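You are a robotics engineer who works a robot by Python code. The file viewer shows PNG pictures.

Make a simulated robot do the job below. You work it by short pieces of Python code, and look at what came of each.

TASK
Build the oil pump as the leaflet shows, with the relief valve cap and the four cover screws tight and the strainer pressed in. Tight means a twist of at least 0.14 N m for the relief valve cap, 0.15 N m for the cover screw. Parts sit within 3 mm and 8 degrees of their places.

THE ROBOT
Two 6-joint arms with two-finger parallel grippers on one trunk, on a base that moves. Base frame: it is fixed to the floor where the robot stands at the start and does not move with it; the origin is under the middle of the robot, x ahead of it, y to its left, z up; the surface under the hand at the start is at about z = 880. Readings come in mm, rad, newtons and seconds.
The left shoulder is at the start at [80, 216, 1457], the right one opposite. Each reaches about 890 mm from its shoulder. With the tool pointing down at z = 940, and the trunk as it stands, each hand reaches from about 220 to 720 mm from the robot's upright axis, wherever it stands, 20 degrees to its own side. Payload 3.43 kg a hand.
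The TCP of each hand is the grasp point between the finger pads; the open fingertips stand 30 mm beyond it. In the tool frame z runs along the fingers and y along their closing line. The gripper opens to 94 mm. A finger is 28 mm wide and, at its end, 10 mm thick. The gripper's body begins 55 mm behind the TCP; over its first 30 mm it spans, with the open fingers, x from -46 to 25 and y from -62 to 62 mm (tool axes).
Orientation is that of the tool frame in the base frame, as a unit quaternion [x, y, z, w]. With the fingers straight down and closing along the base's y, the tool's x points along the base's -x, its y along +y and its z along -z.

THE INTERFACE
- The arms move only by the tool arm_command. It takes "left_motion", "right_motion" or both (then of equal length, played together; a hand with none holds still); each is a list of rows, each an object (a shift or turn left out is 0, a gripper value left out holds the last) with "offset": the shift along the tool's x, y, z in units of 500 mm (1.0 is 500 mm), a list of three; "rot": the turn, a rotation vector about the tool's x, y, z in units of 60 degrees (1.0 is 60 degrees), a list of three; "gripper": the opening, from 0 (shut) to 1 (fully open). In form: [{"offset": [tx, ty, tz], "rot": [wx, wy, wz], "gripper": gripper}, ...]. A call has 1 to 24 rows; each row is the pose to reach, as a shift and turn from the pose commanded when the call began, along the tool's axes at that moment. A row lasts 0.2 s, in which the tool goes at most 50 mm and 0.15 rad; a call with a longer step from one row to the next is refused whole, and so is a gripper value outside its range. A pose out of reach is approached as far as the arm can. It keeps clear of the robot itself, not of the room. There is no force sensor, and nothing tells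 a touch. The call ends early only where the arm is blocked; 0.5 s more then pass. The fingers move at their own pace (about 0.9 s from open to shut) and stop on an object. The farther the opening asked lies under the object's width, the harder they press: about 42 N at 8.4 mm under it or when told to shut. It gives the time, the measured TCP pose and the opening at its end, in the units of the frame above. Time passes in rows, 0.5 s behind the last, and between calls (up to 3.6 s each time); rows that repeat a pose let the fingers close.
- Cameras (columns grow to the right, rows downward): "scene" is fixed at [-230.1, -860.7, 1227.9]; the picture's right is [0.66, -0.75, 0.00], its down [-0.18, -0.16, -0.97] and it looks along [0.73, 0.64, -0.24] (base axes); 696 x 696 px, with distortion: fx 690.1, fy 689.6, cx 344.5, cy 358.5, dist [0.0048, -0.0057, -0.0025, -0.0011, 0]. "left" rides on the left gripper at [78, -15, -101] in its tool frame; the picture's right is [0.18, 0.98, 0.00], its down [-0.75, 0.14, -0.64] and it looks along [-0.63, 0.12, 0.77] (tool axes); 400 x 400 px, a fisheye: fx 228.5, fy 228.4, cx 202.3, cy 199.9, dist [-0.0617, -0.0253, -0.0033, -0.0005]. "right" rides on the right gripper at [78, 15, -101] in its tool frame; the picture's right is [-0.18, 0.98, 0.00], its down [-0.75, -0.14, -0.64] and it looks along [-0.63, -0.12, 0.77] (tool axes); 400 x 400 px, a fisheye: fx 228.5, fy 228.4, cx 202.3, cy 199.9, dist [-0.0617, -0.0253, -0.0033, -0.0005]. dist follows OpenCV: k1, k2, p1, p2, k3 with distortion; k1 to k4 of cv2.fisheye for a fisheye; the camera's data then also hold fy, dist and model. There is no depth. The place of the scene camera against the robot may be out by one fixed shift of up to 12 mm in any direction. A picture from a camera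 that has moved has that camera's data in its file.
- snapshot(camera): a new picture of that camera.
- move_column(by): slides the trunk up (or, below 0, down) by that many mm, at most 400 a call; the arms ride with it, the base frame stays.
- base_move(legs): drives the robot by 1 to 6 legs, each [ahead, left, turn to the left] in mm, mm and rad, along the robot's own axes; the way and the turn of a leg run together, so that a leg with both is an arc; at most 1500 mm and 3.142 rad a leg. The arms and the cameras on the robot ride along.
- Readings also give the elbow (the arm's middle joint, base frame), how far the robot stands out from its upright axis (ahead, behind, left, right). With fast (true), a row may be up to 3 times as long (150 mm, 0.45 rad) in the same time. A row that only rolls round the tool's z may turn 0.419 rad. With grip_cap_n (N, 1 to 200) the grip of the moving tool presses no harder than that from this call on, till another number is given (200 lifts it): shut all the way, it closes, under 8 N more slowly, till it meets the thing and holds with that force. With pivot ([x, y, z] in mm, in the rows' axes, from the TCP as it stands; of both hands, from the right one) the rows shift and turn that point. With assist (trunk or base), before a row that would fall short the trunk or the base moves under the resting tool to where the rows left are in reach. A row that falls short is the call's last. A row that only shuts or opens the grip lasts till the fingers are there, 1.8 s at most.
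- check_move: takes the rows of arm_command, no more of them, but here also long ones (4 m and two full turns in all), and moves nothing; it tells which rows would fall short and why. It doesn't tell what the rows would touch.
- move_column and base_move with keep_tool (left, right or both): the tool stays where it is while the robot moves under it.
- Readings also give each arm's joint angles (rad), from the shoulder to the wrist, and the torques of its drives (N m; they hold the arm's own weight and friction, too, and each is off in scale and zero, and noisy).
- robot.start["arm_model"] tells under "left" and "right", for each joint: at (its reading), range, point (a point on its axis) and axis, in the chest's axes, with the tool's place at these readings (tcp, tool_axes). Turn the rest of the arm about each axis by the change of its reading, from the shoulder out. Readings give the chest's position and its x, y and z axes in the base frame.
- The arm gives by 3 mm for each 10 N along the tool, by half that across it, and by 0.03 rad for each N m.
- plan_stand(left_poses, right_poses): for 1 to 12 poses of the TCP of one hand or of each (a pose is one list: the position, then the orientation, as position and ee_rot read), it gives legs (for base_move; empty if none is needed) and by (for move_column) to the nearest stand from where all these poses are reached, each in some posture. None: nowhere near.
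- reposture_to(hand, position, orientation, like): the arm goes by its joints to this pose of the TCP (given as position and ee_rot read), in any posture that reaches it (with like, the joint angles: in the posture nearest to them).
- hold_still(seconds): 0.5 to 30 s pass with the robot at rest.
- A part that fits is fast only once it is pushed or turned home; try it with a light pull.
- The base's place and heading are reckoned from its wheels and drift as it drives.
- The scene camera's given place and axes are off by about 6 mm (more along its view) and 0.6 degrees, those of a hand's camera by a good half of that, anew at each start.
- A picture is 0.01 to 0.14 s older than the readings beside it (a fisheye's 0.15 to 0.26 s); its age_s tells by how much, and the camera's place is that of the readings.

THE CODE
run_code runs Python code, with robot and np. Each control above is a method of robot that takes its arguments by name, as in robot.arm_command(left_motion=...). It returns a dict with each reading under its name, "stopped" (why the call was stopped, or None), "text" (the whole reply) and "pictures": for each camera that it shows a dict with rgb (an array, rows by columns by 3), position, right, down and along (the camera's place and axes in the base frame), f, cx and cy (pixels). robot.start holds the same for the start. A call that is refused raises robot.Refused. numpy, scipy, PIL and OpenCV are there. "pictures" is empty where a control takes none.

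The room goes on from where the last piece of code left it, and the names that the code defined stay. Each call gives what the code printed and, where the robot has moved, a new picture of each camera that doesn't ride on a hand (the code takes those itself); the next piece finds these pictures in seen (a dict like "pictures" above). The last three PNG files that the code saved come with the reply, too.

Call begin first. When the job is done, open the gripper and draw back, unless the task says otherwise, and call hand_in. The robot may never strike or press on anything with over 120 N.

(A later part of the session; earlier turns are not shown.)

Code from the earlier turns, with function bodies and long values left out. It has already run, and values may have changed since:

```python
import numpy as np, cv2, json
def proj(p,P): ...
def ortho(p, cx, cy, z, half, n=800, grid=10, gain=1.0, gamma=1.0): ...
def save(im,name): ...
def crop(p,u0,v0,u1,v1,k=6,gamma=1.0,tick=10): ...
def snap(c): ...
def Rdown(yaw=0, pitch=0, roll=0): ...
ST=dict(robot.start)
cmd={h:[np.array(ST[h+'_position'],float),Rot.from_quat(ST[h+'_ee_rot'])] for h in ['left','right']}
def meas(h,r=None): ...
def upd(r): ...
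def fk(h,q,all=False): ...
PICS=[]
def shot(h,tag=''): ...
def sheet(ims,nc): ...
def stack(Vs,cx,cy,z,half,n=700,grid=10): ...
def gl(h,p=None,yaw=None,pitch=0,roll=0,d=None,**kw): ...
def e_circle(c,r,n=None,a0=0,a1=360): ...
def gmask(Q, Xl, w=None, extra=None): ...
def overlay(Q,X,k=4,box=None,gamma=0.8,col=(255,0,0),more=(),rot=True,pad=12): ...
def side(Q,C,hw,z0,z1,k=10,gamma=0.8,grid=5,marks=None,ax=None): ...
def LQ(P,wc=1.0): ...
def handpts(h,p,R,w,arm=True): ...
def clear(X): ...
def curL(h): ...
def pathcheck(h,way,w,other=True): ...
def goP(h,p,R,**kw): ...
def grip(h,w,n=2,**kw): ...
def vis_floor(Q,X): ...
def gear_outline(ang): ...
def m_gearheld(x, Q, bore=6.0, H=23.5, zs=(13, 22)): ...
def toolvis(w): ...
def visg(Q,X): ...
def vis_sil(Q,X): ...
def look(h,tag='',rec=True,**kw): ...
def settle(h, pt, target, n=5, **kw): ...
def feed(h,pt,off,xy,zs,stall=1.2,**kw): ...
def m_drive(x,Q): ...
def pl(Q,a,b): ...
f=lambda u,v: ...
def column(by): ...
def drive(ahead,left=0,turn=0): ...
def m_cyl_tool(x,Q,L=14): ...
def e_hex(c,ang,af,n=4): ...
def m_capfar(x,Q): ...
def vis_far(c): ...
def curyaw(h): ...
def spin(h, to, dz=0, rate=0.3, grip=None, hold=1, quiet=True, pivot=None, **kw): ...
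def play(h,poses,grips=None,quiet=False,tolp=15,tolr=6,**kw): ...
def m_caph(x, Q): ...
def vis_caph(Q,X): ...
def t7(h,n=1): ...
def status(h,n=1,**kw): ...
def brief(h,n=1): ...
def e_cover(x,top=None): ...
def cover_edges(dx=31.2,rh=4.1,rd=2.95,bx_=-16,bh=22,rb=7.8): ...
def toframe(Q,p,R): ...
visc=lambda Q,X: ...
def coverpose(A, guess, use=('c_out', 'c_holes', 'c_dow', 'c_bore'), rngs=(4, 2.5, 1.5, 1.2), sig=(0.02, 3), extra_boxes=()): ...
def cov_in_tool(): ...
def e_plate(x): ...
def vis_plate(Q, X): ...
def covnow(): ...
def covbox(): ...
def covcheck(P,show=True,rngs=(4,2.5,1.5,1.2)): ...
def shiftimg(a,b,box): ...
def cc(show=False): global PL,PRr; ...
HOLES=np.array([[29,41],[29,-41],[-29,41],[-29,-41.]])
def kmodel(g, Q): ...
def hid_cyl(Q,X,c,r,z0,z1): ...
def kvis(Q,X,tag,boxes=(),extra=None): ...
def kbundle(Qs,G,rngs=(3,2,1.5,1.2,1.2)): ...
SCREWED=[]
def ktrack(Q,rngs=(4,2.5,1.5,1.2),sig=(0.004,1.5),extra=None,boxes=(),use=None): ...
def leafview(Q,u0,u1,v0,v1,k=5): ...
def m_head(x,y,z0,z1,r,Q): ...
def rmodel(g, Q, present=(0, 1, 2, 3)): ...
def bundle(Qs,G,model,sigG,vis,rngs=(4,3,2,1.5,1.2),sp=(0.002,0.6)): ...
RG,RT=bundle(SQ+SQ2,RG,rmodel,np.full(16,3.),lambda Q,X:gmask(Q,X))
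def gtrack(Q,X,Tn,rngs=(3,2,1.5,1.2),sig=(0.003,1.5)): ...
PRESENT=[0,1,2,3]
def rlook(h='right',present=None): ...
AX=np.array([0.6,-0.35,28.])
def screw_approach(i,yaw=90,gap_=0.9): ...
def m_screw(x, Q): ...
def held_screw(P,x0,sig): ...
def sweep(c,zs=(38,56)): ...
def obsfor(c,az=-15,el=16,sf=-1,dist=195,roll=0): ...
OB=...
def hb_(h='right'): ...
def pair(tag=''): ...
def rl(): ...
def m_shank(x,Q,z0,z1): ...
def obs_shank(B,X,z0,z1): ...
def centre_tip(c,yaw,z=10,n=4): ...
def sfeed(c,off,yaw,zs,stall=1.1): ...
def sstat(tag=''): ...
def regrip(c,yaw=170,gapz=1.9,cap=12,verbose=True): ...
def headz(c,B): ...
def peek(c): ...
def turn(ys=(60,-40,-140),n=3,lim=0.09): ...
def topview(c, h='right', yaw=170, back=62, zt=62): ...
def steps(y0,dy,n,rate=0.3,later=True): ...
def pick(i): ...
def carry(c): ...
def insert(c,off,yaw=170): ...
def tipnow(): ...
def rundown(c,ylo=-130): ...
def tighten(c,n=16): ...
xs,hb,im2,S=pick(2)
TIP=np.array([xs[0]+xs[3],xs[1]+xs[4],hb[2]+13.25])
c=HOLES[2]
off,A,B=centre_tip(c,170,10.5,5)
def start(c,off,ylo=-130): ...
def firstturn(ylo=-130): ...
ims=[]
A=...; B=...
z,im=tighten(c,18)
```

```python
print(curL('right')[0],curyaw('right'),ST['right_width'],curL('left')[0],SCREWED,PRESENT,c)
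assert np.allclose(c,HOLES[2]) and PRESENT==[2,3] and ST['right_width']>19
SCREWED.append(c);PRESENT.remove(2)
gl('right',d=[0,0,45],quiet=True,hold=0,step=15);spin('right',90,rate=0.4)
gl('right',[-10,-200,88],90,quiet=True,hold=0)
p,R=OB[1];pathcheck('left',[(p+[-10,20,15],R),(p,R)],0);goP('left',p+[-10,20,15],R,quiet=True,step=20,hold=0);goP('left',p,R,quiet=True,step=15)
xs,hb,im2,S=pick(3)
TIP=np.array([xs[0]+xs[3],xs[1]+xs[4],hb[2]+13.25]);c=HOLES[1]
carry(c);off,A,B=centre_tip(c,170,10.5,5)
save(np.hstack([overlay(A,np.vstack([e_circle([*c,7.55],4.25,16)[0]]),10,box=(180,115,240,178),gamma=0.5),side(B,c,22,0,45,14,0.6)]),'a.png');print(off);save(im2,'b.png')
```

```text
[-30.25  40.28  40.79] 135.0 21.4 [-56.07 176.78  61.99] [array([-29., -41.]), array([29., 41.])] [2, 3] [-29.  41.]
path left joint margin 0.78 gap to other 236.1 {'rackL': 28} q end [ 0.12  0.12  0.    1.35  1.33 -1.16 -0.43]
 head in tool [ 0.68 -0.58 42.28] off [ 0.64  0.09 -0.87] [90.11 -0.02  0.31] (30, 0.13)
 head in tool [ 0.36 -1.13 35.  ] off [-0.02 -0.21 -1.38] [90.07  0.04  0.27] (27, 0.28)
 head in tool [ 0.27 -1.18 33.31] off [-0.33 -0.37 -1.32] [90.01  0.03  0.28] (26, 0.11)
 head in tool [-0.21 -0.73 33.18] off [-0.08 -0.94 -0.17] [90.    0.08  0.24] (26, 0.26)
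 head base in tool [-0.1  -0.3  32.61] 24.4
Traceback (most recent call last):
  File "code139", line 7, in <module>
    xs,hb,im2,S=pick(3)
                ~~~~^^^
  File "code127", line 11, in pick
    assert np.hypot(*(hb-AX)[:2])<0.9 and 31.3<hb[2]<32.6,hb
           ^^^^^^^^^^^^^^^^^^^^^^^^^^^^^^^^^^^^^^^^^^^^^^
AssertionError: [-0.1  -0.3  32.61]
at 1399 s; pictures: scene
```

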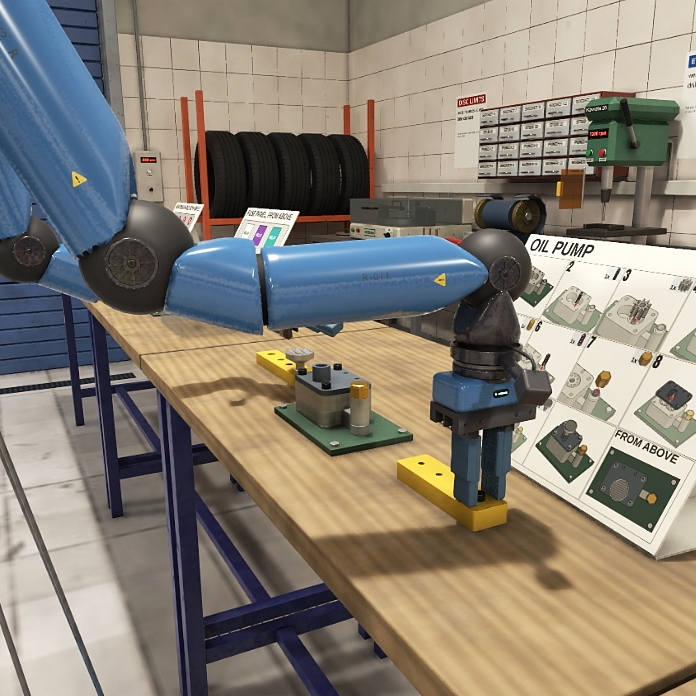

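```python
c3=RG[14:16]
for k in range(4):
    A=rlook();hb=A['tR'].inv().apply(np.r_[c3,RG[2]]-A['tp']);print(hb,A['fit'],curL('right')[0])
    e=hb-[0.45,-0.35,31.85]
    if np.hypot(*e[:2])<0.45 and abs(e[2])<0.35: break
    gl('right',d=0.6*A['tR'].apply(e),quiet=True,hold=2,step=2)
A=rlook();hb=A['tR'].inv().apply(np.r_[c3,RG[2]]-A['tp']);assert np.hypot(*(hb-AX)[:2])<0.9 and 31.2<hb[2]<32.5,hb
grip('right',0,7,grip_cap_n=12,quiet=True);gl('right',d=[0,0,22],quiet=True,hold=3,step=4)
P=shot('right','screw held');xs,im2=held_screw(P,[hb[0],hb[1],hb[2],0,0,14.15,3.6],[0.3,0.3,0.1,0.1,1,0.3,0.3]);S=snap('scene');print('w',ST['right_width'])
save(np.hstack([im2,crop(S,440,435,520,515,6,0.8,0)]),'a.png')
```

```text
[ 0.06 -0.27 32.4 ] (26, 0.18) [  -1.51 -343.66   -3.82]
[ 1.62 -0.34 31.11] (26, 0.19) [  -1.56 -343.43   -4.15]
[ 0.38 -0.26 31.52] (26, 0.22) [  -1.56 -344.13   -3.71]
fit [ 0.04 -0.14 31.59 -0.01  0.03 14.12  3.94] sd [0.11 0.09 0.1  0.1  0.16 0.29 0.12] n [21] res 0.17
w 12.9
at 1405 s; pictures: scene, a.png
```

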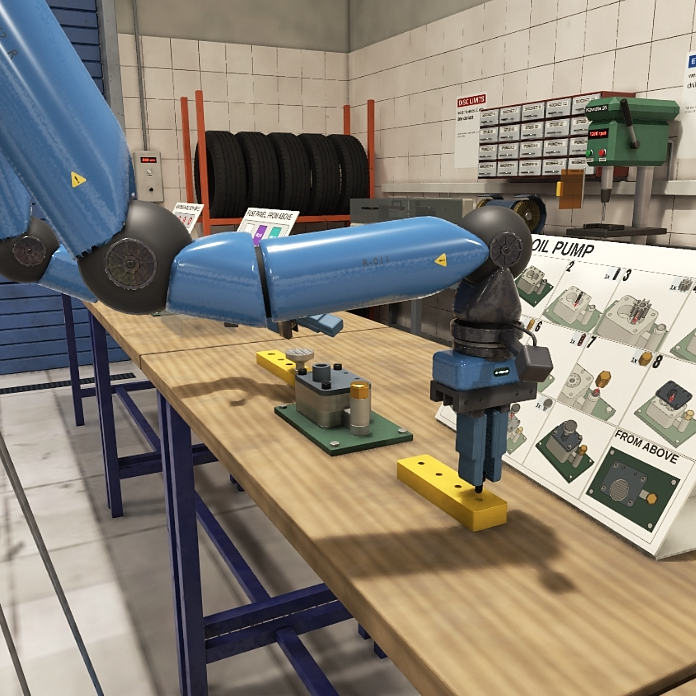

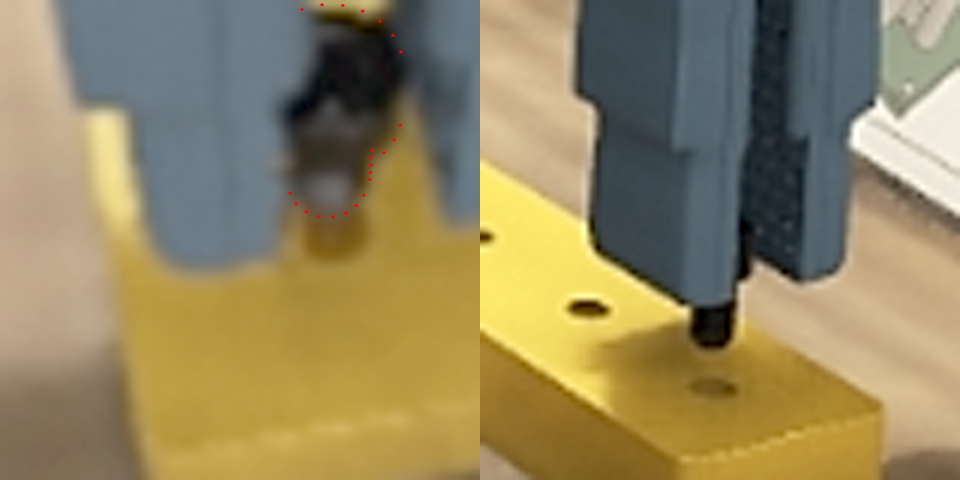

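```python
PRESENT.remove(3)
TIP=np.array([xs[0]+xs[3]+0.1,xs[1]+xs[4]-0.1,hb[2]+13.25]);c=HOLES[1]
pathcheck('right',[([-10,-200,88],Rdown(90)),([29,-41,88],Rdown(90)),([29,-41,88],Rdown(170)),([29,-41,56],Rdown(170))],13)
carry(c);off,A,B=centre_tip(c,170,10.5,5)
save(np.hstack([overlay(A,np.vstack([e_circle([*c,7.55],4.25,16)[0]]),10,box=(180,115,240,178),gamma=0.5),side(B,c,22,0,45,14,0.6)]),'a.png');print(off)
```

```text
path right joint margin 0.06 gap to other 65.4 {'rackS': 26, 'tower': 14, 'boss': 23, 'body': 18} q end [-0.32  0.45  0.    1.31  0.   -1.76 -2.65]
w 12.9
right t=1415.0 cmdL=[ 28.03 -41.79  60.  ] ypr=[170.  -0.   0.] err=[ 2.3   0.41 -1.91] rerr=[-0.14  0.21  0.05] w=12.9 q=[-0.32  0.45  1.32  0.   -1.77 -2.65] 
 tip [ 29.47 -40.74  14.47] [170.31   0.1   -0.04] (44, 0.1) observer: shank is 0.32 to the right of that, r 3.29 (92, 0.27)
 tip [ 28.52 -41.53  11.37] [170.26   0.06  -0.02] (42, 0.19) observer: shank is 0.22 to the right of that, r 3.29 (92, 0.28)
 tip [ 29.09 -41.22  11.02] [170.29   0.09   0.03] (44, 0.12) observer: shank is 0.41 to the right of that, r 3.26 (89, 0.27)
 tip [ 29.1  -41.22  11.12] [170.31   0.12   0.06] (44, 0.18) observer: shank is 0.41 to the right of that, r 3.31 (87, 0.28)
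 tip [ 29.08 -41.18  10.97] [170.28   0.11   0.04] (43, 0.14) observer: shank is 0.43 to the right of that, r 3.26 (90, 0.24)
[  1.26   0.62 -44.89]
at 1419 s; pictures: scene, a.png
```

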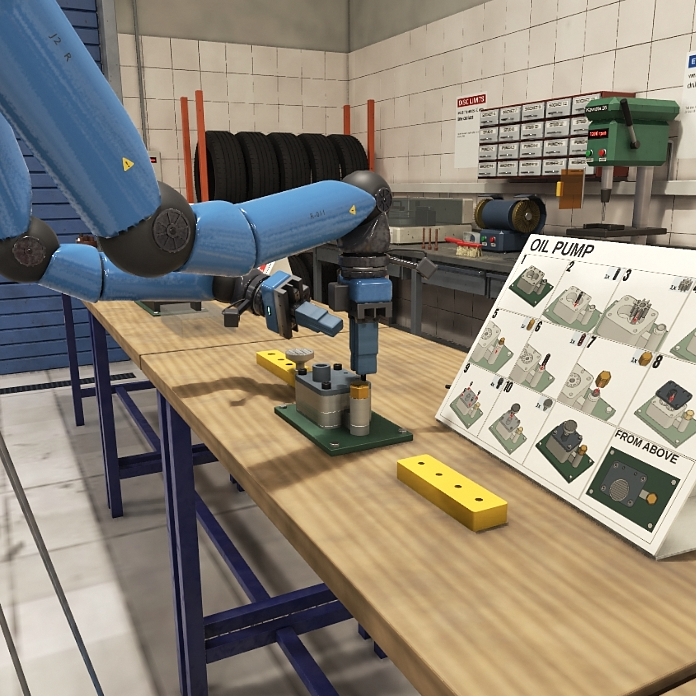

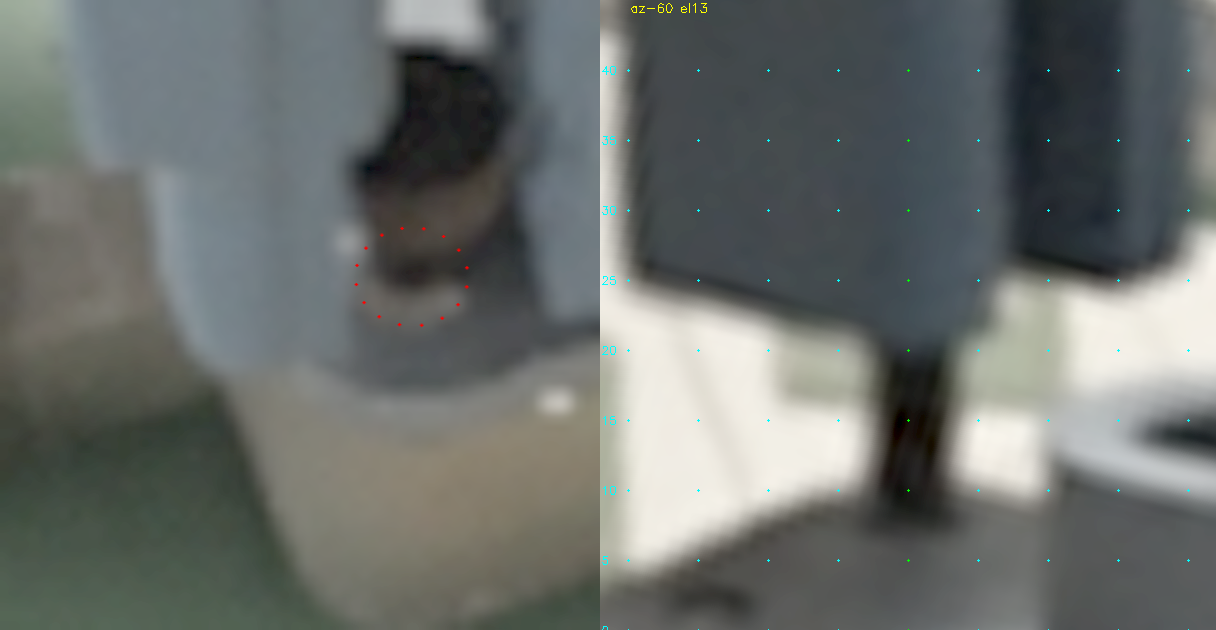

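```python
TIP=TIP+[-0.2,0,0];off=off+[-0.2,0.03,0]
ok,X=insert(c,off)
if X[2]<1.0:
    gl('right',d=[0,0,max(0,X[2]+2.8-2.3)],quiet=True,hold=2,step=2);ok=firstturn()
```

```text
aim 8.8 tip [ 28.98 -41.17   9.42] (44, 0.12) 12.9 [17.94  6.96]
 aim 7.0 tip [ 29.29 -41.4    6.84] (42, 0.17) 12.9 [17.43  7.2 ]
 aim 5.0 tip [ 28.93 -41.64   5.28] (39, 0.13) 12.9 [18.05  6.71]
 aim 3.0 tip [ 29.44 -41.09   3.7 ] (41, 0.1) 12.9 [17.53  7.16]
 aim 1.4 tip [ 28.89 -40.67   1.35] (41, 0.16) 12.9 [17.2   7.04]
 aim -0.3 tip [ 29.01 -41.22   0.8 ] (41, 0.21) 12.9 [16.4   6.29]
 aim -1.6 tip [ 28.99 -41.14   0.77] (40, 0.2) 12.9 [15.02  5.62]
 aim -2.8 tip [ 29.01 -41.16   0.77] (40, 0.13) 12.9 [14.33  5.15]
 yaw 120 cmdz 43.1 tip [ 29.23 -41.06   0.8 ] tcpz 45.64 [120.48  -0.02  -0.22] (30, 0.19) 12.9 [15.32  6.19  0.27 -0.11]
 yaw 60 cmdz 43.1 tip [ 29.03 -41.31   0.56] tcpz 45.40 [60.71  0.36 -0.04] (116, 0.23) 12.9 [15.17  5.54  0.37 -0.11]
 yaw -0 cmdz 43.1 tip [ 29.4  -40.8   -0.55] tcpz 44.29 [ 0.75 -0.26 -0.28] (127, 0.2) 12.9 [16.37  6.23  0.27 -0.08]
 yaw -60 cmdz 43.1 tip [ 29.09 -40.78   0.35] tcpz 45.19 [-59.16   0.03   0.01] (171, 0.28) 12.9 [16.03  6.29  0.3  -0.11]
 yaw -130 cmdz 43.1 tip [ 29.27 -41.1   -0.11] tcpz 44.74 [-129.26    0.13   -0.13] (102, 0.22) 12.9 [15.74  6.37  0.26 -0.06]
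pull yaw -130 cmdz 46.3 tip [ 29.19 -41.11  -0.11] tcpz 44.74 [-129.53    0.12   -0.18] (104, 0.25) 12.9 [20.76  8.3   0.24 -0.04]
advance 0.8451475767957319 held True
at 1436 s; pictures: scene
```

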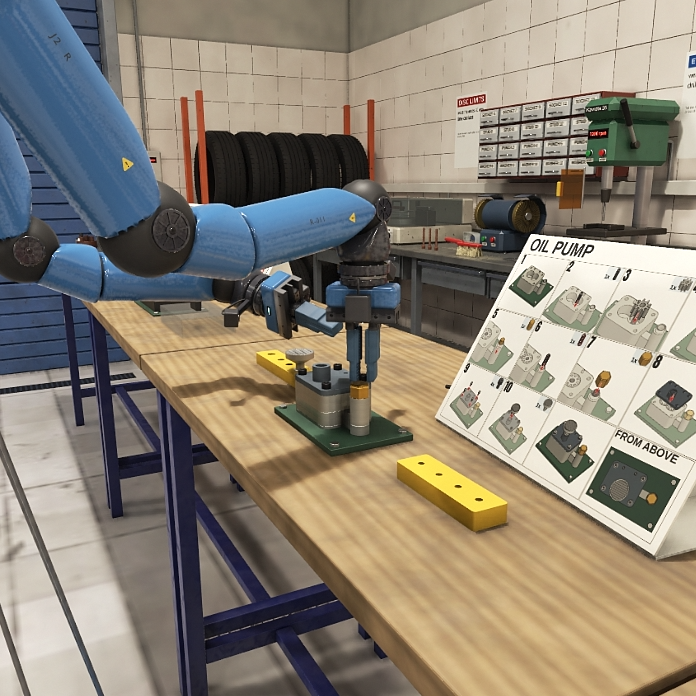

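```python
OFFR=[np.array([0.8,0.5,0.2])]
ims=[]
for k in range(4):
    grip('right',21,4,quiet=True);z,im=peek(c);ims.append(im)
    A,B=regrip(c,gapz=2.1,cap=14);turn(ys=(20,-130),n=1,lim=0.2)
grip('right',21,4,quiet=True);z,im=peek(c);ims.append(im)
save(sheet(ims,3),'a.png')
```

```text
head top 19.55 (68, 0.27)
 open: hole in tool [ 0.31 -0.64 33.34] off [0.91 0.18 0.44] (39, 0.1)
  yaw 20 t7 -0.070 tcpz 40.14 lag 0.76 (111, 0.24) 12.6
  yaw -130 t7 -0.010 tcpz 40.32 lag 0.98 (104, 0.24) 12.6
 head top 18.38 (62, 0.27)
 open: hole in tool [ 0.11 -1.02 33.39] off [1.08 0.29 0.31] (38, 0.14)
  yaw 20 t7 -0.040 tcpz 39.49 lag 0.14 (109, 0.22) 12.4
  yaw -130 t7 -0.050 tcpz 39.95 lag 0.71 (105, 0.23) 12.3
 head top 17.60 (64, 0.25)
 open: hole in tool [ 1.11 -0.35 33.08] off [0.93 0.14 0.34] (40, 0.14)
  yaw 20 t7 -0.010 tcpz 40.02 lag 1.04 (111, 0.24) 12.0
  yaw -130 t7 -0.060 tcpz 39.97 lag 1.27 (104, 0.22) 12.0
 head top 16.49 (62, 0.24)
 open: hole in tool [ 0.06 -0.06 33.56] off [1.3  0.27 0.64] (36, 0.19)
  yaw 20 t7 -0.100 tcpz 39.31 lag 0.58 (113, 0.24) 12.1
  yaw -130 t7 -0.020 tcpz 40.08 lag 0.46 (101, 0.24) 12.4
 head top 15.56 (64, 0.24)
at 1512 s; pictures: scene, a.png
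```

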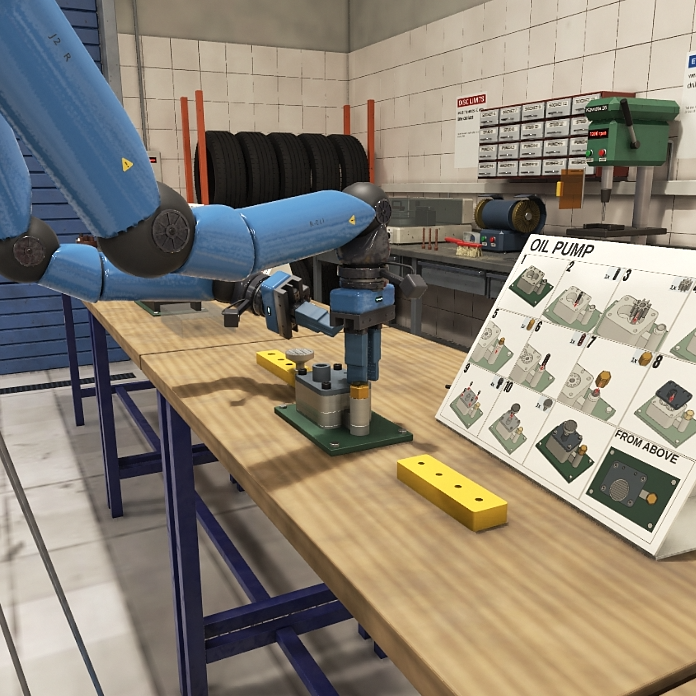

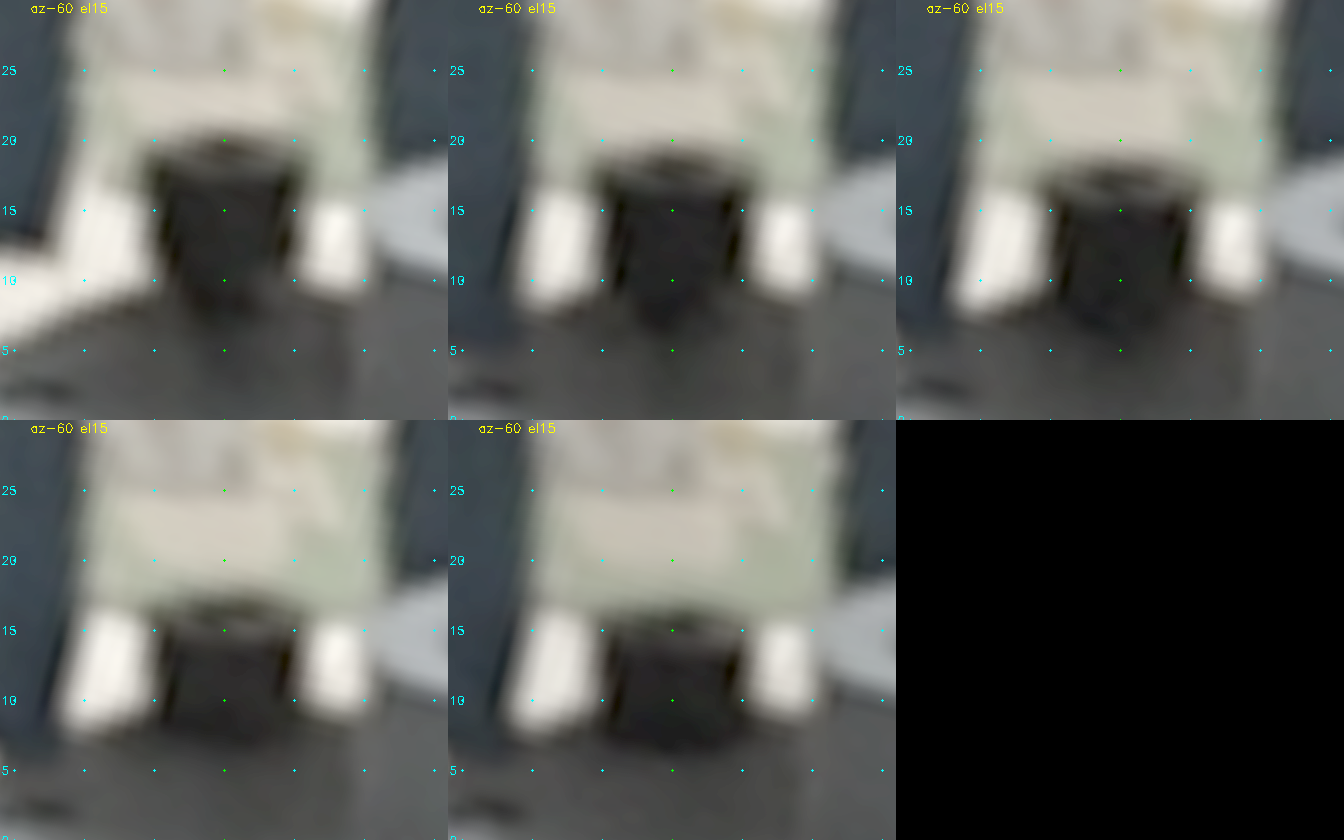

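```python
z,im=tighten(c,22)
```

```text
open: hole in tool [ 0.84 -0.33 32.03] off [0.93 0.4  0.58] (38, 0.1)
w 11.4
 first [0.06 0.06 0.04 0.07 0.11 0.11 0.08 0.14 0.17 0.07 0.01 0.04 0.12 0.12 0.19 0.12 0.07 0.04 0.08 0.17 0.14 0.11] mean 0.096 
 later [nan nan nan nan nan nan nan nan nan nan nan nan nan nan nan nan nan nan nan nan nan nan] mean nan 
 w [11.4 11.5 11.4 11.4 11.5 11.5 11.7 11.8 11.9 12.2 12.1 11.7 11.6 11.8 11.9 11.9 11.9 11.7 11.2 11.2 11.6 12.1] lag 0.32
 top three over baseline [0.21 0.21 0.23]
 head top 15.59 (63, 0.25)
at 1534 s; pictures: scene
```

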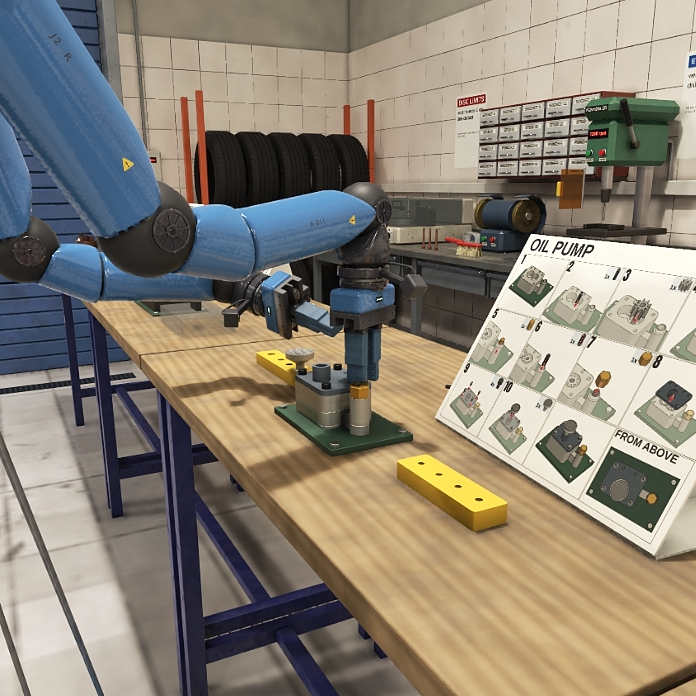

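```python
SCREWED.append(c)
p,R=OB[1];pathcheck('left',[(p+[-30,70,60],R),([-40,230,150],Rdown(0,20))],0)
goP('left',p+[-30,70,60],R,quiet=True,hold=0,step=20);gl('left',[-40,230,150],0,20,quiet=True)
def regrip2(c,yaw=170,gapz=1.2,cap=200):
    R=Rdown(yaw);tgt=np.r_[c-R.apply(AX)[:2],7.55+31.15+gapz];E=[np.array([0.7,0.5,0.4])]
    for dz in (9,1.2,0.6,0):
        gl('right',tgt-np.mean(E,0)+[0,0,dz],yaw,quiet=True,hold=2,step=5 if dz<9 else 12);A=rl();E.append(A['tp']+A['tR'].apply(AX)-R.apply(AX)-curL('right')[0])
    hb=A['tR'].inv().apply(np.r_[c,7.55]-A['tp']);print(c,'hole in tool',hb,A['fit'])
    assert np.hypot(*(hb-AX)[:2])<1.2 and hb[2]>31.3
    grip('right',0,6,grip_cap_n=cap,quiet=True)
def finalpass(c):
    gl('right',[*curL('right')[0][:2],75],curyaw('right'),quiet=True,hold=0,step=15);spin('right',170,rate=0.4)
    gl('right',[c[0]-0.7,c[1]-0.5,75],170,quiet=True,hold=0,step=20)
    regrip2(c);v=[]
    for y in (120,75,30,-15,-60):
        spin('right',y,rate=0.3,hold=0);v.append((ST['right_joint torques'][6]+0.04,ST['right_width']))
    print('  twist over baseline, width',np.round(v,2).tolist());grip('right',21,4,quiet=True)
for c in (HOLES[1],HOLES[2],HOLES[0],HOLES[3]): finalpass(c)
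gl('right',[*curL('right')[0][:2],80],curyaw('right'),quiet=True,hold=0,step=15);spin('right',0,rate=0.4,hold=2)
```

```text
path left joint margin 0.17 gap to other 72.0 {} q end [ 0.    0.07  0.    2.12  0.   -1.84 -0.  ]
[ 29. -41.] hole in tool [ 1.09 -0.26 32.01] (40, 0.12)
  twist over baseline, width [[0.1, 12.0], [0.19, 11.8], [0.14, 11.7], [0.05, 11.8], [0.08, 12.0]]
[-29.  41.] hole in tool [ 0.5  -0.29 31.61] (108, 0.23)
  twist over baseline, width [[0.04, 11.7], [0.14, 12.0], [0.19, 11.7], [0.14, 11.5], [0.03, 11.7]]
[29. 41.] hole in tool [ 0.58 -0.14 32.53] (70, 0.11)
  twist over baseline, width [[0.16, 12.2], [0.17, 11.7], [0.12, 11.6], [0.06, 11.7], [0.16, 11.8]]
[-29. -41.] hole in tool [ 0.48 -0.49 32.64] (85, 0.17)
  twist over baseline, width [[-0.04, 11.8], [0.17, 12.0], [0.14, 11.6], [0.1, 11.3], [0.02, 12.1]]
at 1605 s; pictures: scene
```

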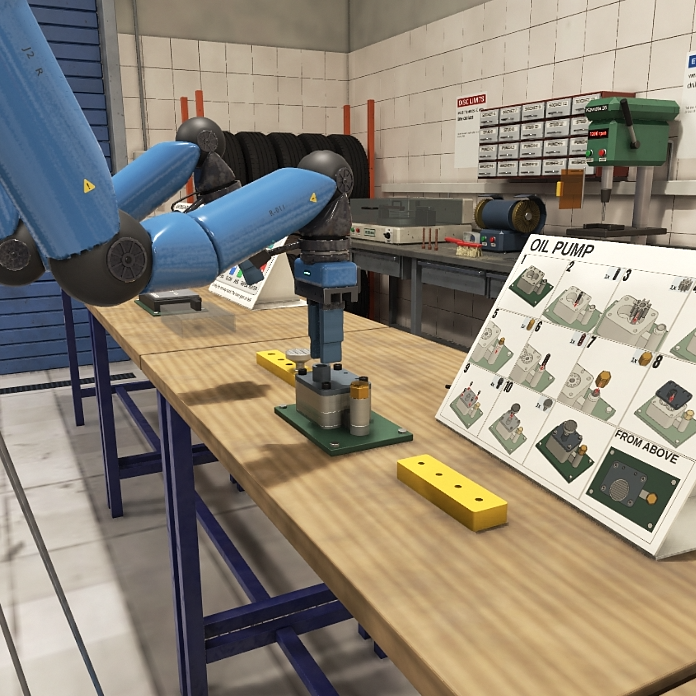

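```python
c=HOLES[3];spin('right',170,rate=0.4)
regrip2(c,gapz=2.3);grip('right',0,3,quiet=True);A=rl();z0=A['tp'][2];zc=curL('right')[0][2]
T0=np.mean([np.array(upd(robot.hold_still(seconds=0.5)) and ST['right_joint torques'] or ST['right_joint torques']) for _ in range(3)],0);print('w',ST['right_width'],z0,zc)
q=np.array(ST['right_joint angles']);pts=fk('right',q,True)[2];pw=cmd['right'][0]
J=np.array([np.cross(ax,(pw-pt)/1000)[2] for pt,ax in pts]);print('levers',J)
for k in range(1,9):
    gl('right',d=[0,0,-1.9],quiet=True,hold=2,step=2);A=rl();dT=np.array(ST['right_joint torques'])-T0
    mv=z0-A['tp'][2];print(' cmd %.1f'%(curL('right')[0][2]-zc),'slid %.2f'%mv,'spring %.1f N'%((zc-curL('right')[0][2]-mv)/0.3),'by drives',dT[[1,3]]/J[[1,3]],ST['right_width'])
    if mv>0.9: break
gl('right',[*curL('right')[0][:2],zc-max(0,mv)],170,quiet=True,hold=2,step=3);grip('right',21,4,quiet=True)
```

```text
[-29. -41.] hole in tool [ 0.61 -0.6  33.67] (86, 0.14)
w 11.4 41.14519198191536 40.42906314085092
levers [ 0.    0.46  0.32  0.    0.   -0.  ]
 cmd -1.9 slid 0.05 spring 6.2 N by drives [  -2.5  -458.45] 11.4
 cmd -3.8 slid 0.13 spring 12.2 N by drives [   -6.44 -1381.06] 11.4
 cmd -5.7 slid 0.15 spring 18.5 N by drives [   -9.78 -2312.21] 11.4
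 cmd -7.6 slid 0.20 spring 24.7 N by drives [  -13.88 -3277.52] 11.4
 cmd -9.5 slid 0.22 spring 30.9 N by drives [  -16.32 -4123.24] 11.4
 cmd -11.4 slid 0.21 spring 37.3 N by drives [  -20.52 -5165.45] 11.4
 cmd -13.3 slid 1.26 spring 40.1 N by drives [  -19.62 -5472.98] 11.4
at 1622 s; pictures: scene
```

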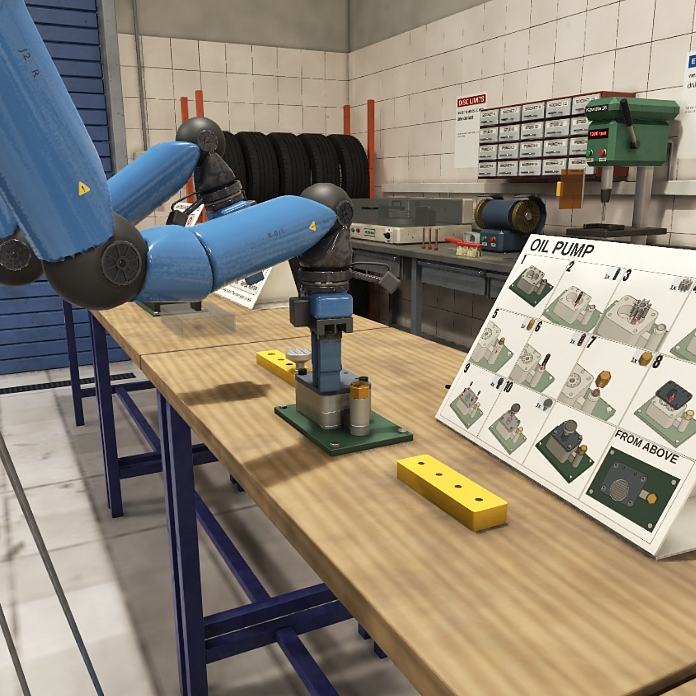

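```python
gl('right',[*curL('right')[0][:2],80],curyaw('right'),quiet=True,hold=0,step=15);spin('right',0,rate=0.4,hold=2)
best=[]
T=np.array([270,40,-56.])
for P in PICS:
    if P['h']=='scene': continue
    try: Q=LQ(P)
    except Exception as e: continue
    uv=proj(Q,T[None])[0];D=T-Q['position'];d=np.linalg.norm(D)
    if np.hypot(*(uv-200))<165 and uv[1]<215 and gmask(Q,T[None])[0]: best.append((round(d/max(0.05,-D[2]/d)**.5),P['id'],P['h'],P['tag']))
best.sort();print(best[:10])
save(sheet([ortho(LQ(PICS[b[1]]),270,40,-56,80,500,20) for b in best[:6]],3),'a.png')
```

```text
[(221, 192, 'left', ''), (301, 188, 'left', 'plunger'), (445, 506, 'right', 'screw'), (465, 181, 'left', 'far'), (476, 177, 'left', 'far'), (487, 12, 'right', 'cal'), (513, 6, 'right', 'cal'), (522, 89, 'right', 'pin'), (523, 125, 'right', 'idler'), (524, 461, 'right', 'screw')]
at 1626 s; pictures: scene, a.png
```

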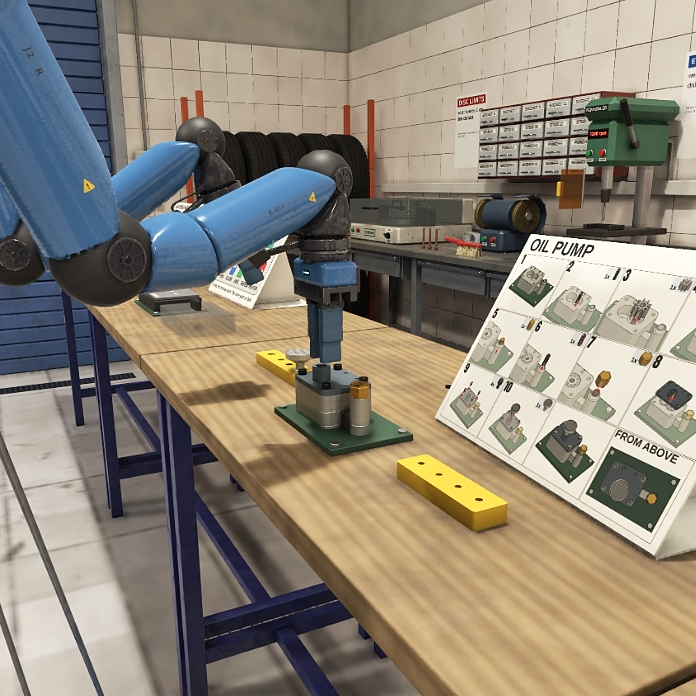

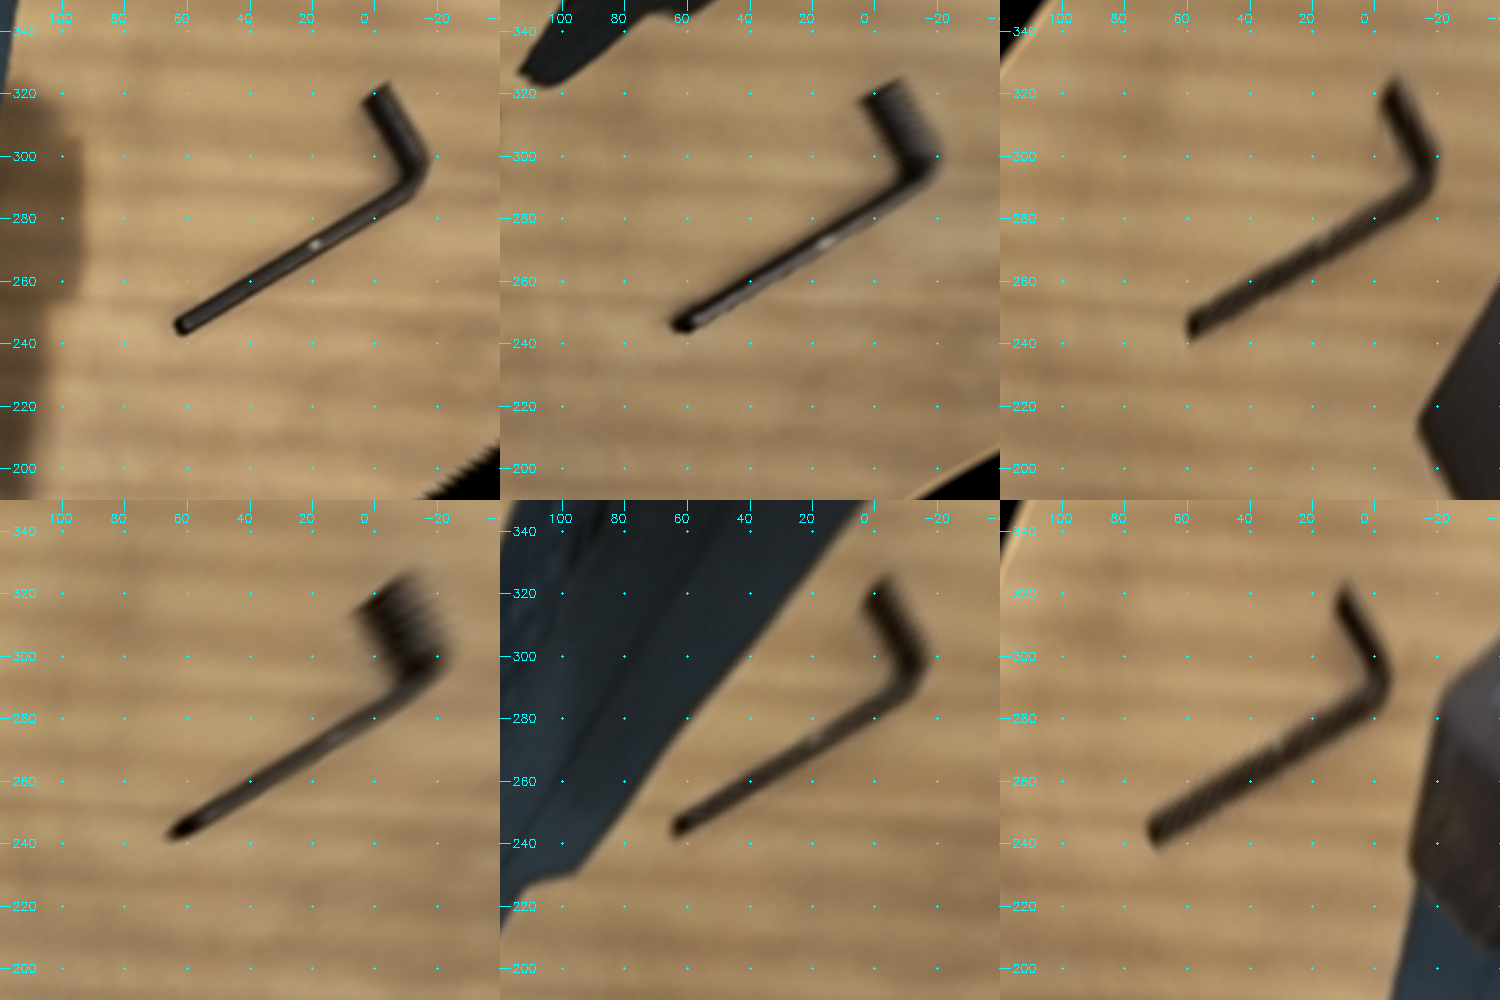

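```python
def fine(y0,dy,n):
    v=[]
    for i in range(1,n+1):
        spin('right',y0+dy*i,rate=0.3,hold=0);lag=np.degrees((meas('right')[1]*cmd['right'][1].inv()).as_rotvec())[2]
        v.append((y0+dy*i,ST['right_joint torques'][6],lag,ST['right_width'],ST['right_joint angles'][6]))
    return np.array(v)
c=HOLES[3];spin('right',170,rate=0.4);gl('right',[c[0]-0.7,c[1]-0.5,62],170,quiet=True,hold=1)
F0=fine(170,-5,40);spin('right',170,rate=0.4)
regrip2(c,gapz=1.2);F1=fine(170,-5,44);grip('right',21,4,quiet=True)
gl('right',[*curL('right')[0][:2],80],curyaw('right'),quiet=True,hold=0,step=15);spin('right',0,rate=0.4,hold=2)
print('free t7 %.3f sd %.3f lag %.3f sd %.3f'%(F0[:,1].mean(),F0[:,1].std(),F0[:,2].mean(),F0[:,2].std()))
print('held t7 %.3f lag %.3f'%(F1[:,1].mean(),F1[:,2].mean()))
im=np.full((600,1400,3),255,np.uint8)
for lv in (0,0.1,0.15,0.2,0.3):
    y=int(500-lv*1400);cv2.line(im,(0,y),(1400,y),(200,200,200) if lv!=0.15 else (255,160,160),1);cv2.putText(im,str(lv),(2,y-3),0,0.5,(0,0,0),1)
def pl(x,y,col):
    pts=np.stack([(170-x)*6+40,500-y*1400],1).astype(np.int32);cv2.polylines(im,[pts],False,col,2)
    for p_ in pts: cv2.circle(im,tuple(int(a) for a in p_),3,col,-1)
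pl(F0[:,0],F0[:,1]-F0[:,1].mean(),(150,150,150));pl(F1[:,0],F1[:,1]-F0[:,1].mean(),(220,0,0));pl(F1[:,0],(F1[:,3]-11)*0.1+0.22,(0,150,0))
save(im,'a.png');print(np.corrcoef(F1[:,1],F1[:,2])[0,1],np.polyfit(F1[:,1],np.radians(F1[:,2]),1))
```

```text
[-29. -41.] hole in tool [ 0.64 -0.01 32.65] (82, 0.15)
free t7 -0.049 sd 0.026 lag 0.140 sd 0.168
held t7 0.098 lag 0.342
0.4187960506357175 [0.03 0.  ]
at 1690 s; pictures: scene, a.png
```

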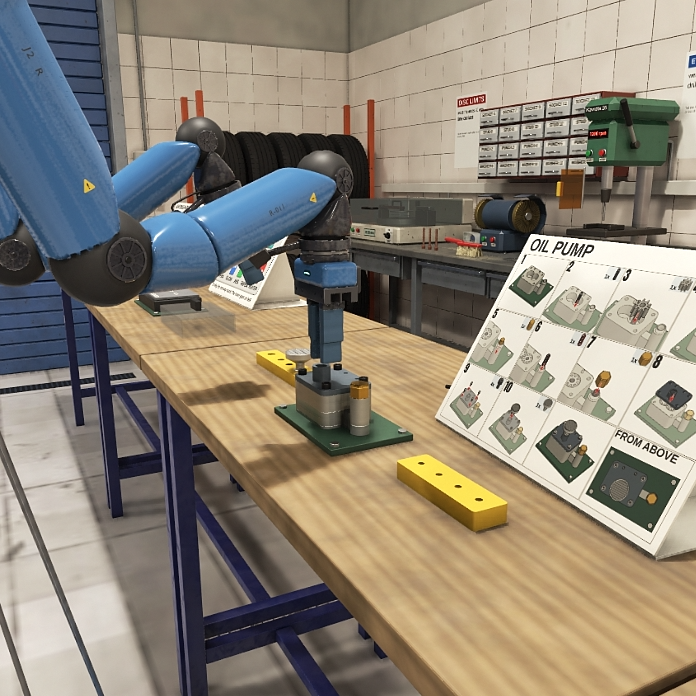

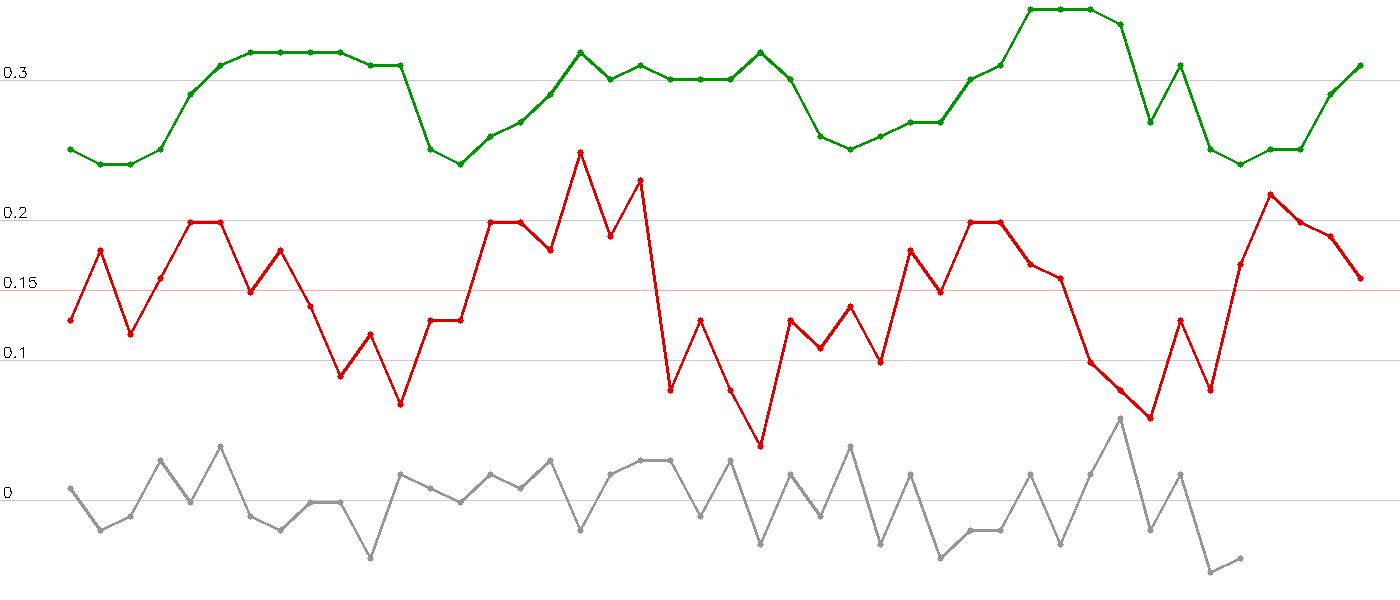

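```python
base=F0[:,1].mean();FF={}
im=np.full((900,1300,3),255,np.uint8)
for j,c in enumerate((HOLES[0],HOLES[2],HOLES[1])):
    spin('right',170,rate=0.4);gl('right',[c[0]-0.7,c[1]-0.5,78],170,quiet=True,hold=0,step=20)
    regrip2(c,gapz=1.2);F=fine(170,-5,40);grip('right',21,4,quiet=True);FF[j]=F
    gl('right',[*curL('right')[0][:2],80],curyaw('right'),quiet=True,hold=0,step=15)
    s=np.convolve(F[:,1]-base,np.ones(4)/4,'valid');print(c,'mean %.3f'%(F[:,1].mean()-base),'20-degree plateaus',[round(float(s[a:a+13].max()),3) for a in (0,12,24)])
    for lv in (0,0.15):
        y=int(280+300*j-lv*800);cv2.line(im,(0,y),(1300,y),(255,160,160) if lv else (200,200,200),1)
    for yv,col in ((F[:,1]-base,(220,0,0)),((F[:,3]-11)*0.06+0.24,(0,150,0))):
        cv2.polylines(im,[np.stack([(170-F[:,0])*6+40,280+300*j-yv*800],1).astype(np.int32)],False,col,2)
spin('right',0,rate=0.4,hold=2);save(im,'a.png')
```

```text
[29. 41.] hole in tool [ 1.07 -0.99 32.83] (70, 0.19)
[29. 41.] mean 0.149 20-degree plateaus [0.204, 0.199, 0.201]
[-29.  41.] hole in tool [ 0.46 -0.36 32.22] (108, 0.25)
[-29.  41.] mean 0.158 20-degree plateaus [0.216, 0.203, 0.226]
[ 29. -41.] hole in tool [ 1.14 -0.57 31.98] (40, 0.1)
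[ 29. -41.] mean 0.137 20-degree plateaus [0.189, 0.206, 0.178]
at 1794 s; pictures: scene, a.png
```

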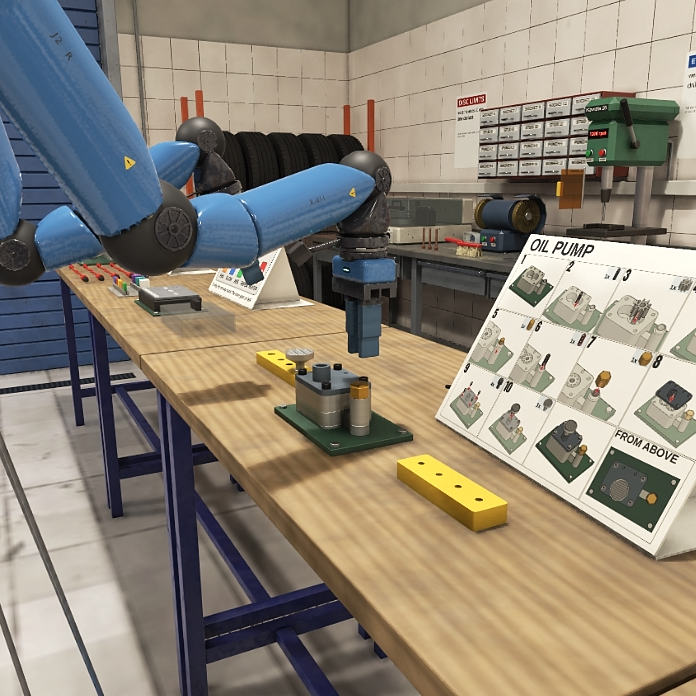

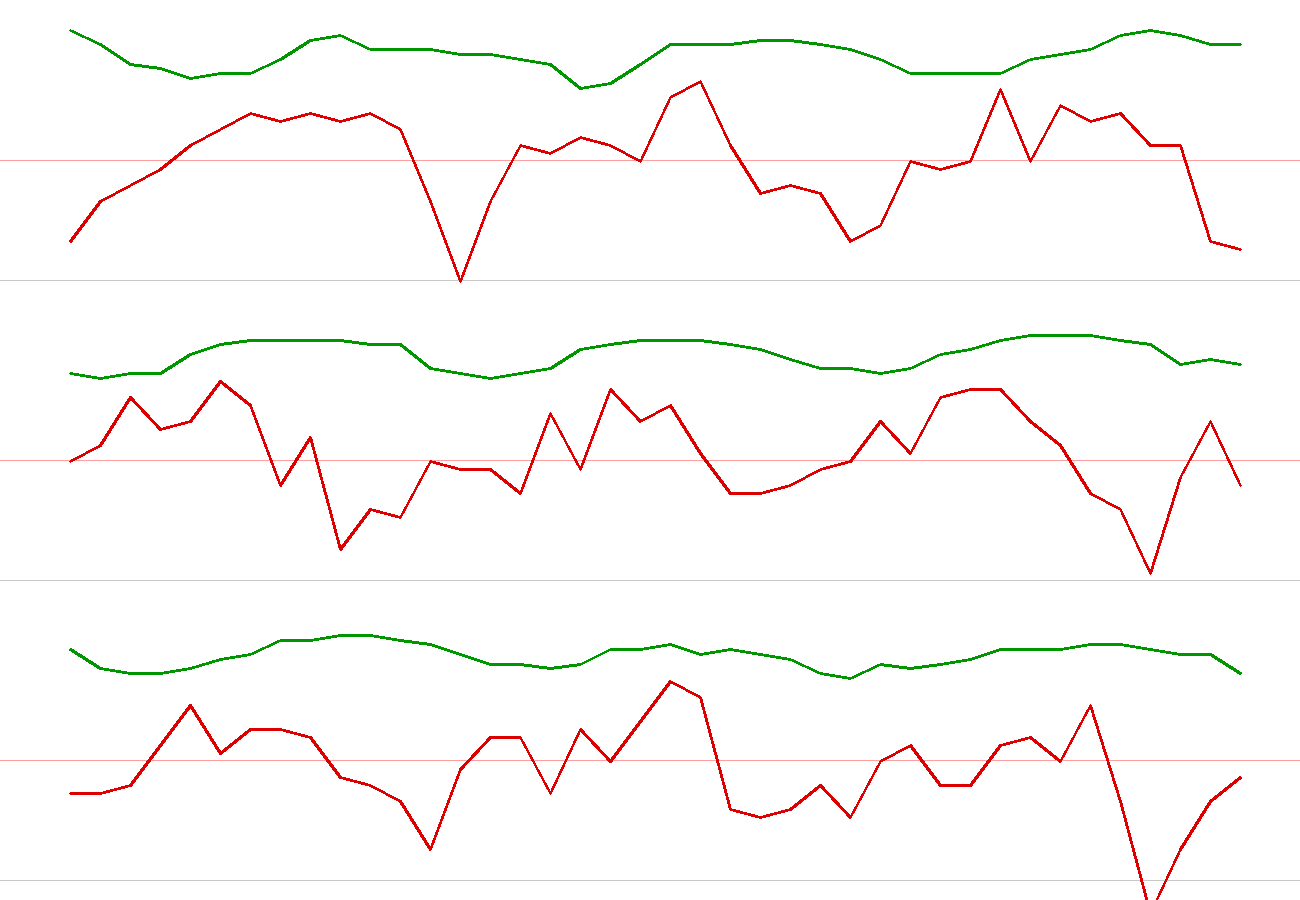

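```python
gl('right',[-40,-260,140],0,25,quiet=True,grip=0,grip_cap_n=18)
TV=[];sc=np.array([40,213.])
grip('left',80,3,quiet=True)
for p,yaw in [([40,213,65],0),([40,213,65],-45),([40,213,65],-90),([40,213,65],-135),([40,213,65],-180),([40,240,75],-90),([40,213,65],45),([40,213,65],90)]:
    print(clear(handpts('left',np.array(p,float),Rdown(yaw),80)),end=' ')
    if not TV: gl('left',[30,213,100],0,quiet=True,hold=0)
    gl('left',p,curyaw('left'),quiet=True,hold=0,step=20);spin('left',yaw,hold=2);TV.append(shot('left','strainer'))
spin('left',0)
TQ=[LQ(P,0.5) for P in TV]
save(sheet([crop(P,90,40,320,240,1,0.8,0)[::-1,::-1].repeat(1,0) for P in TV],4),'a.png')
save(np.hstack([stack(TQ,40,215,z,45,500,10) for z in (-4,0,4)]),'b.png')
S=snap('scene');save(crop(S,250,335,330,395,12,0.8,10),'c.png')
```

```text
{'rackL': 35} {'rackL': 35} {'rackL': 37} {'rackL': 35} {'rackL': 35} Traceback (most recent call last):
  File "code150", line 7, in <module>
    gl('left',p,curyaw('left'),quiet=True,hold=0,step=20);spin('left',yaw,hold=2);TV.append(shot('left','strainer'))
                                                          ~~~~^^^^^^^^^^^^^^^^^^^
  File "code72", line 18, in spin
    assert abs(q7)<2.96,('q7',q7)
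           ^^^^^^^^^^^^
AssertionError: ('q7', np.float64(-3.1103981633974485))
at 1805 s; pictures: scene
```

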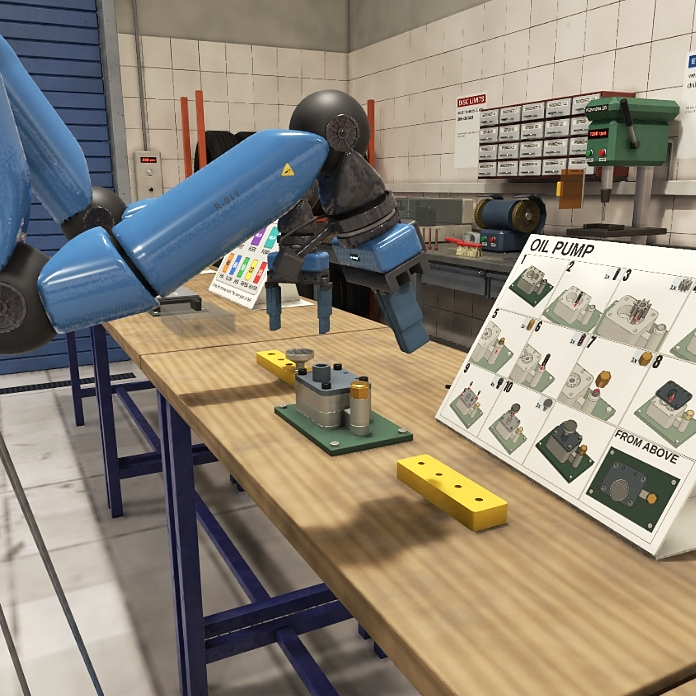

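```python
for p,yaw in [([40,240,75],-90),([40,213,65],45),([40,213,65],90),([40,213,65],135)]:
    gl('left',p,curyaw('left'),quiet=True,hold=0,step=20);spin('left',yaw,hold=2);TV.append(shot('left','strainer'))
spin('left',0)
TQ=[LQ(P,0.5) for P in TV]
save(sheet([crop(P,110,60,310,230,2,0.8,0)[::-1,::-1] for P in TV],4),'a.png')
save(np.hstack([stack(TQ,40,215,z,45,500,10) for z in (-4,0,4)]),'b.png')
S=snap('scene');save(crop(S,250,335,330,395,12,0.8,10),'c.png')
```

```text
at 1816 s; pictures: scene, a.png, b.png, c.png
```

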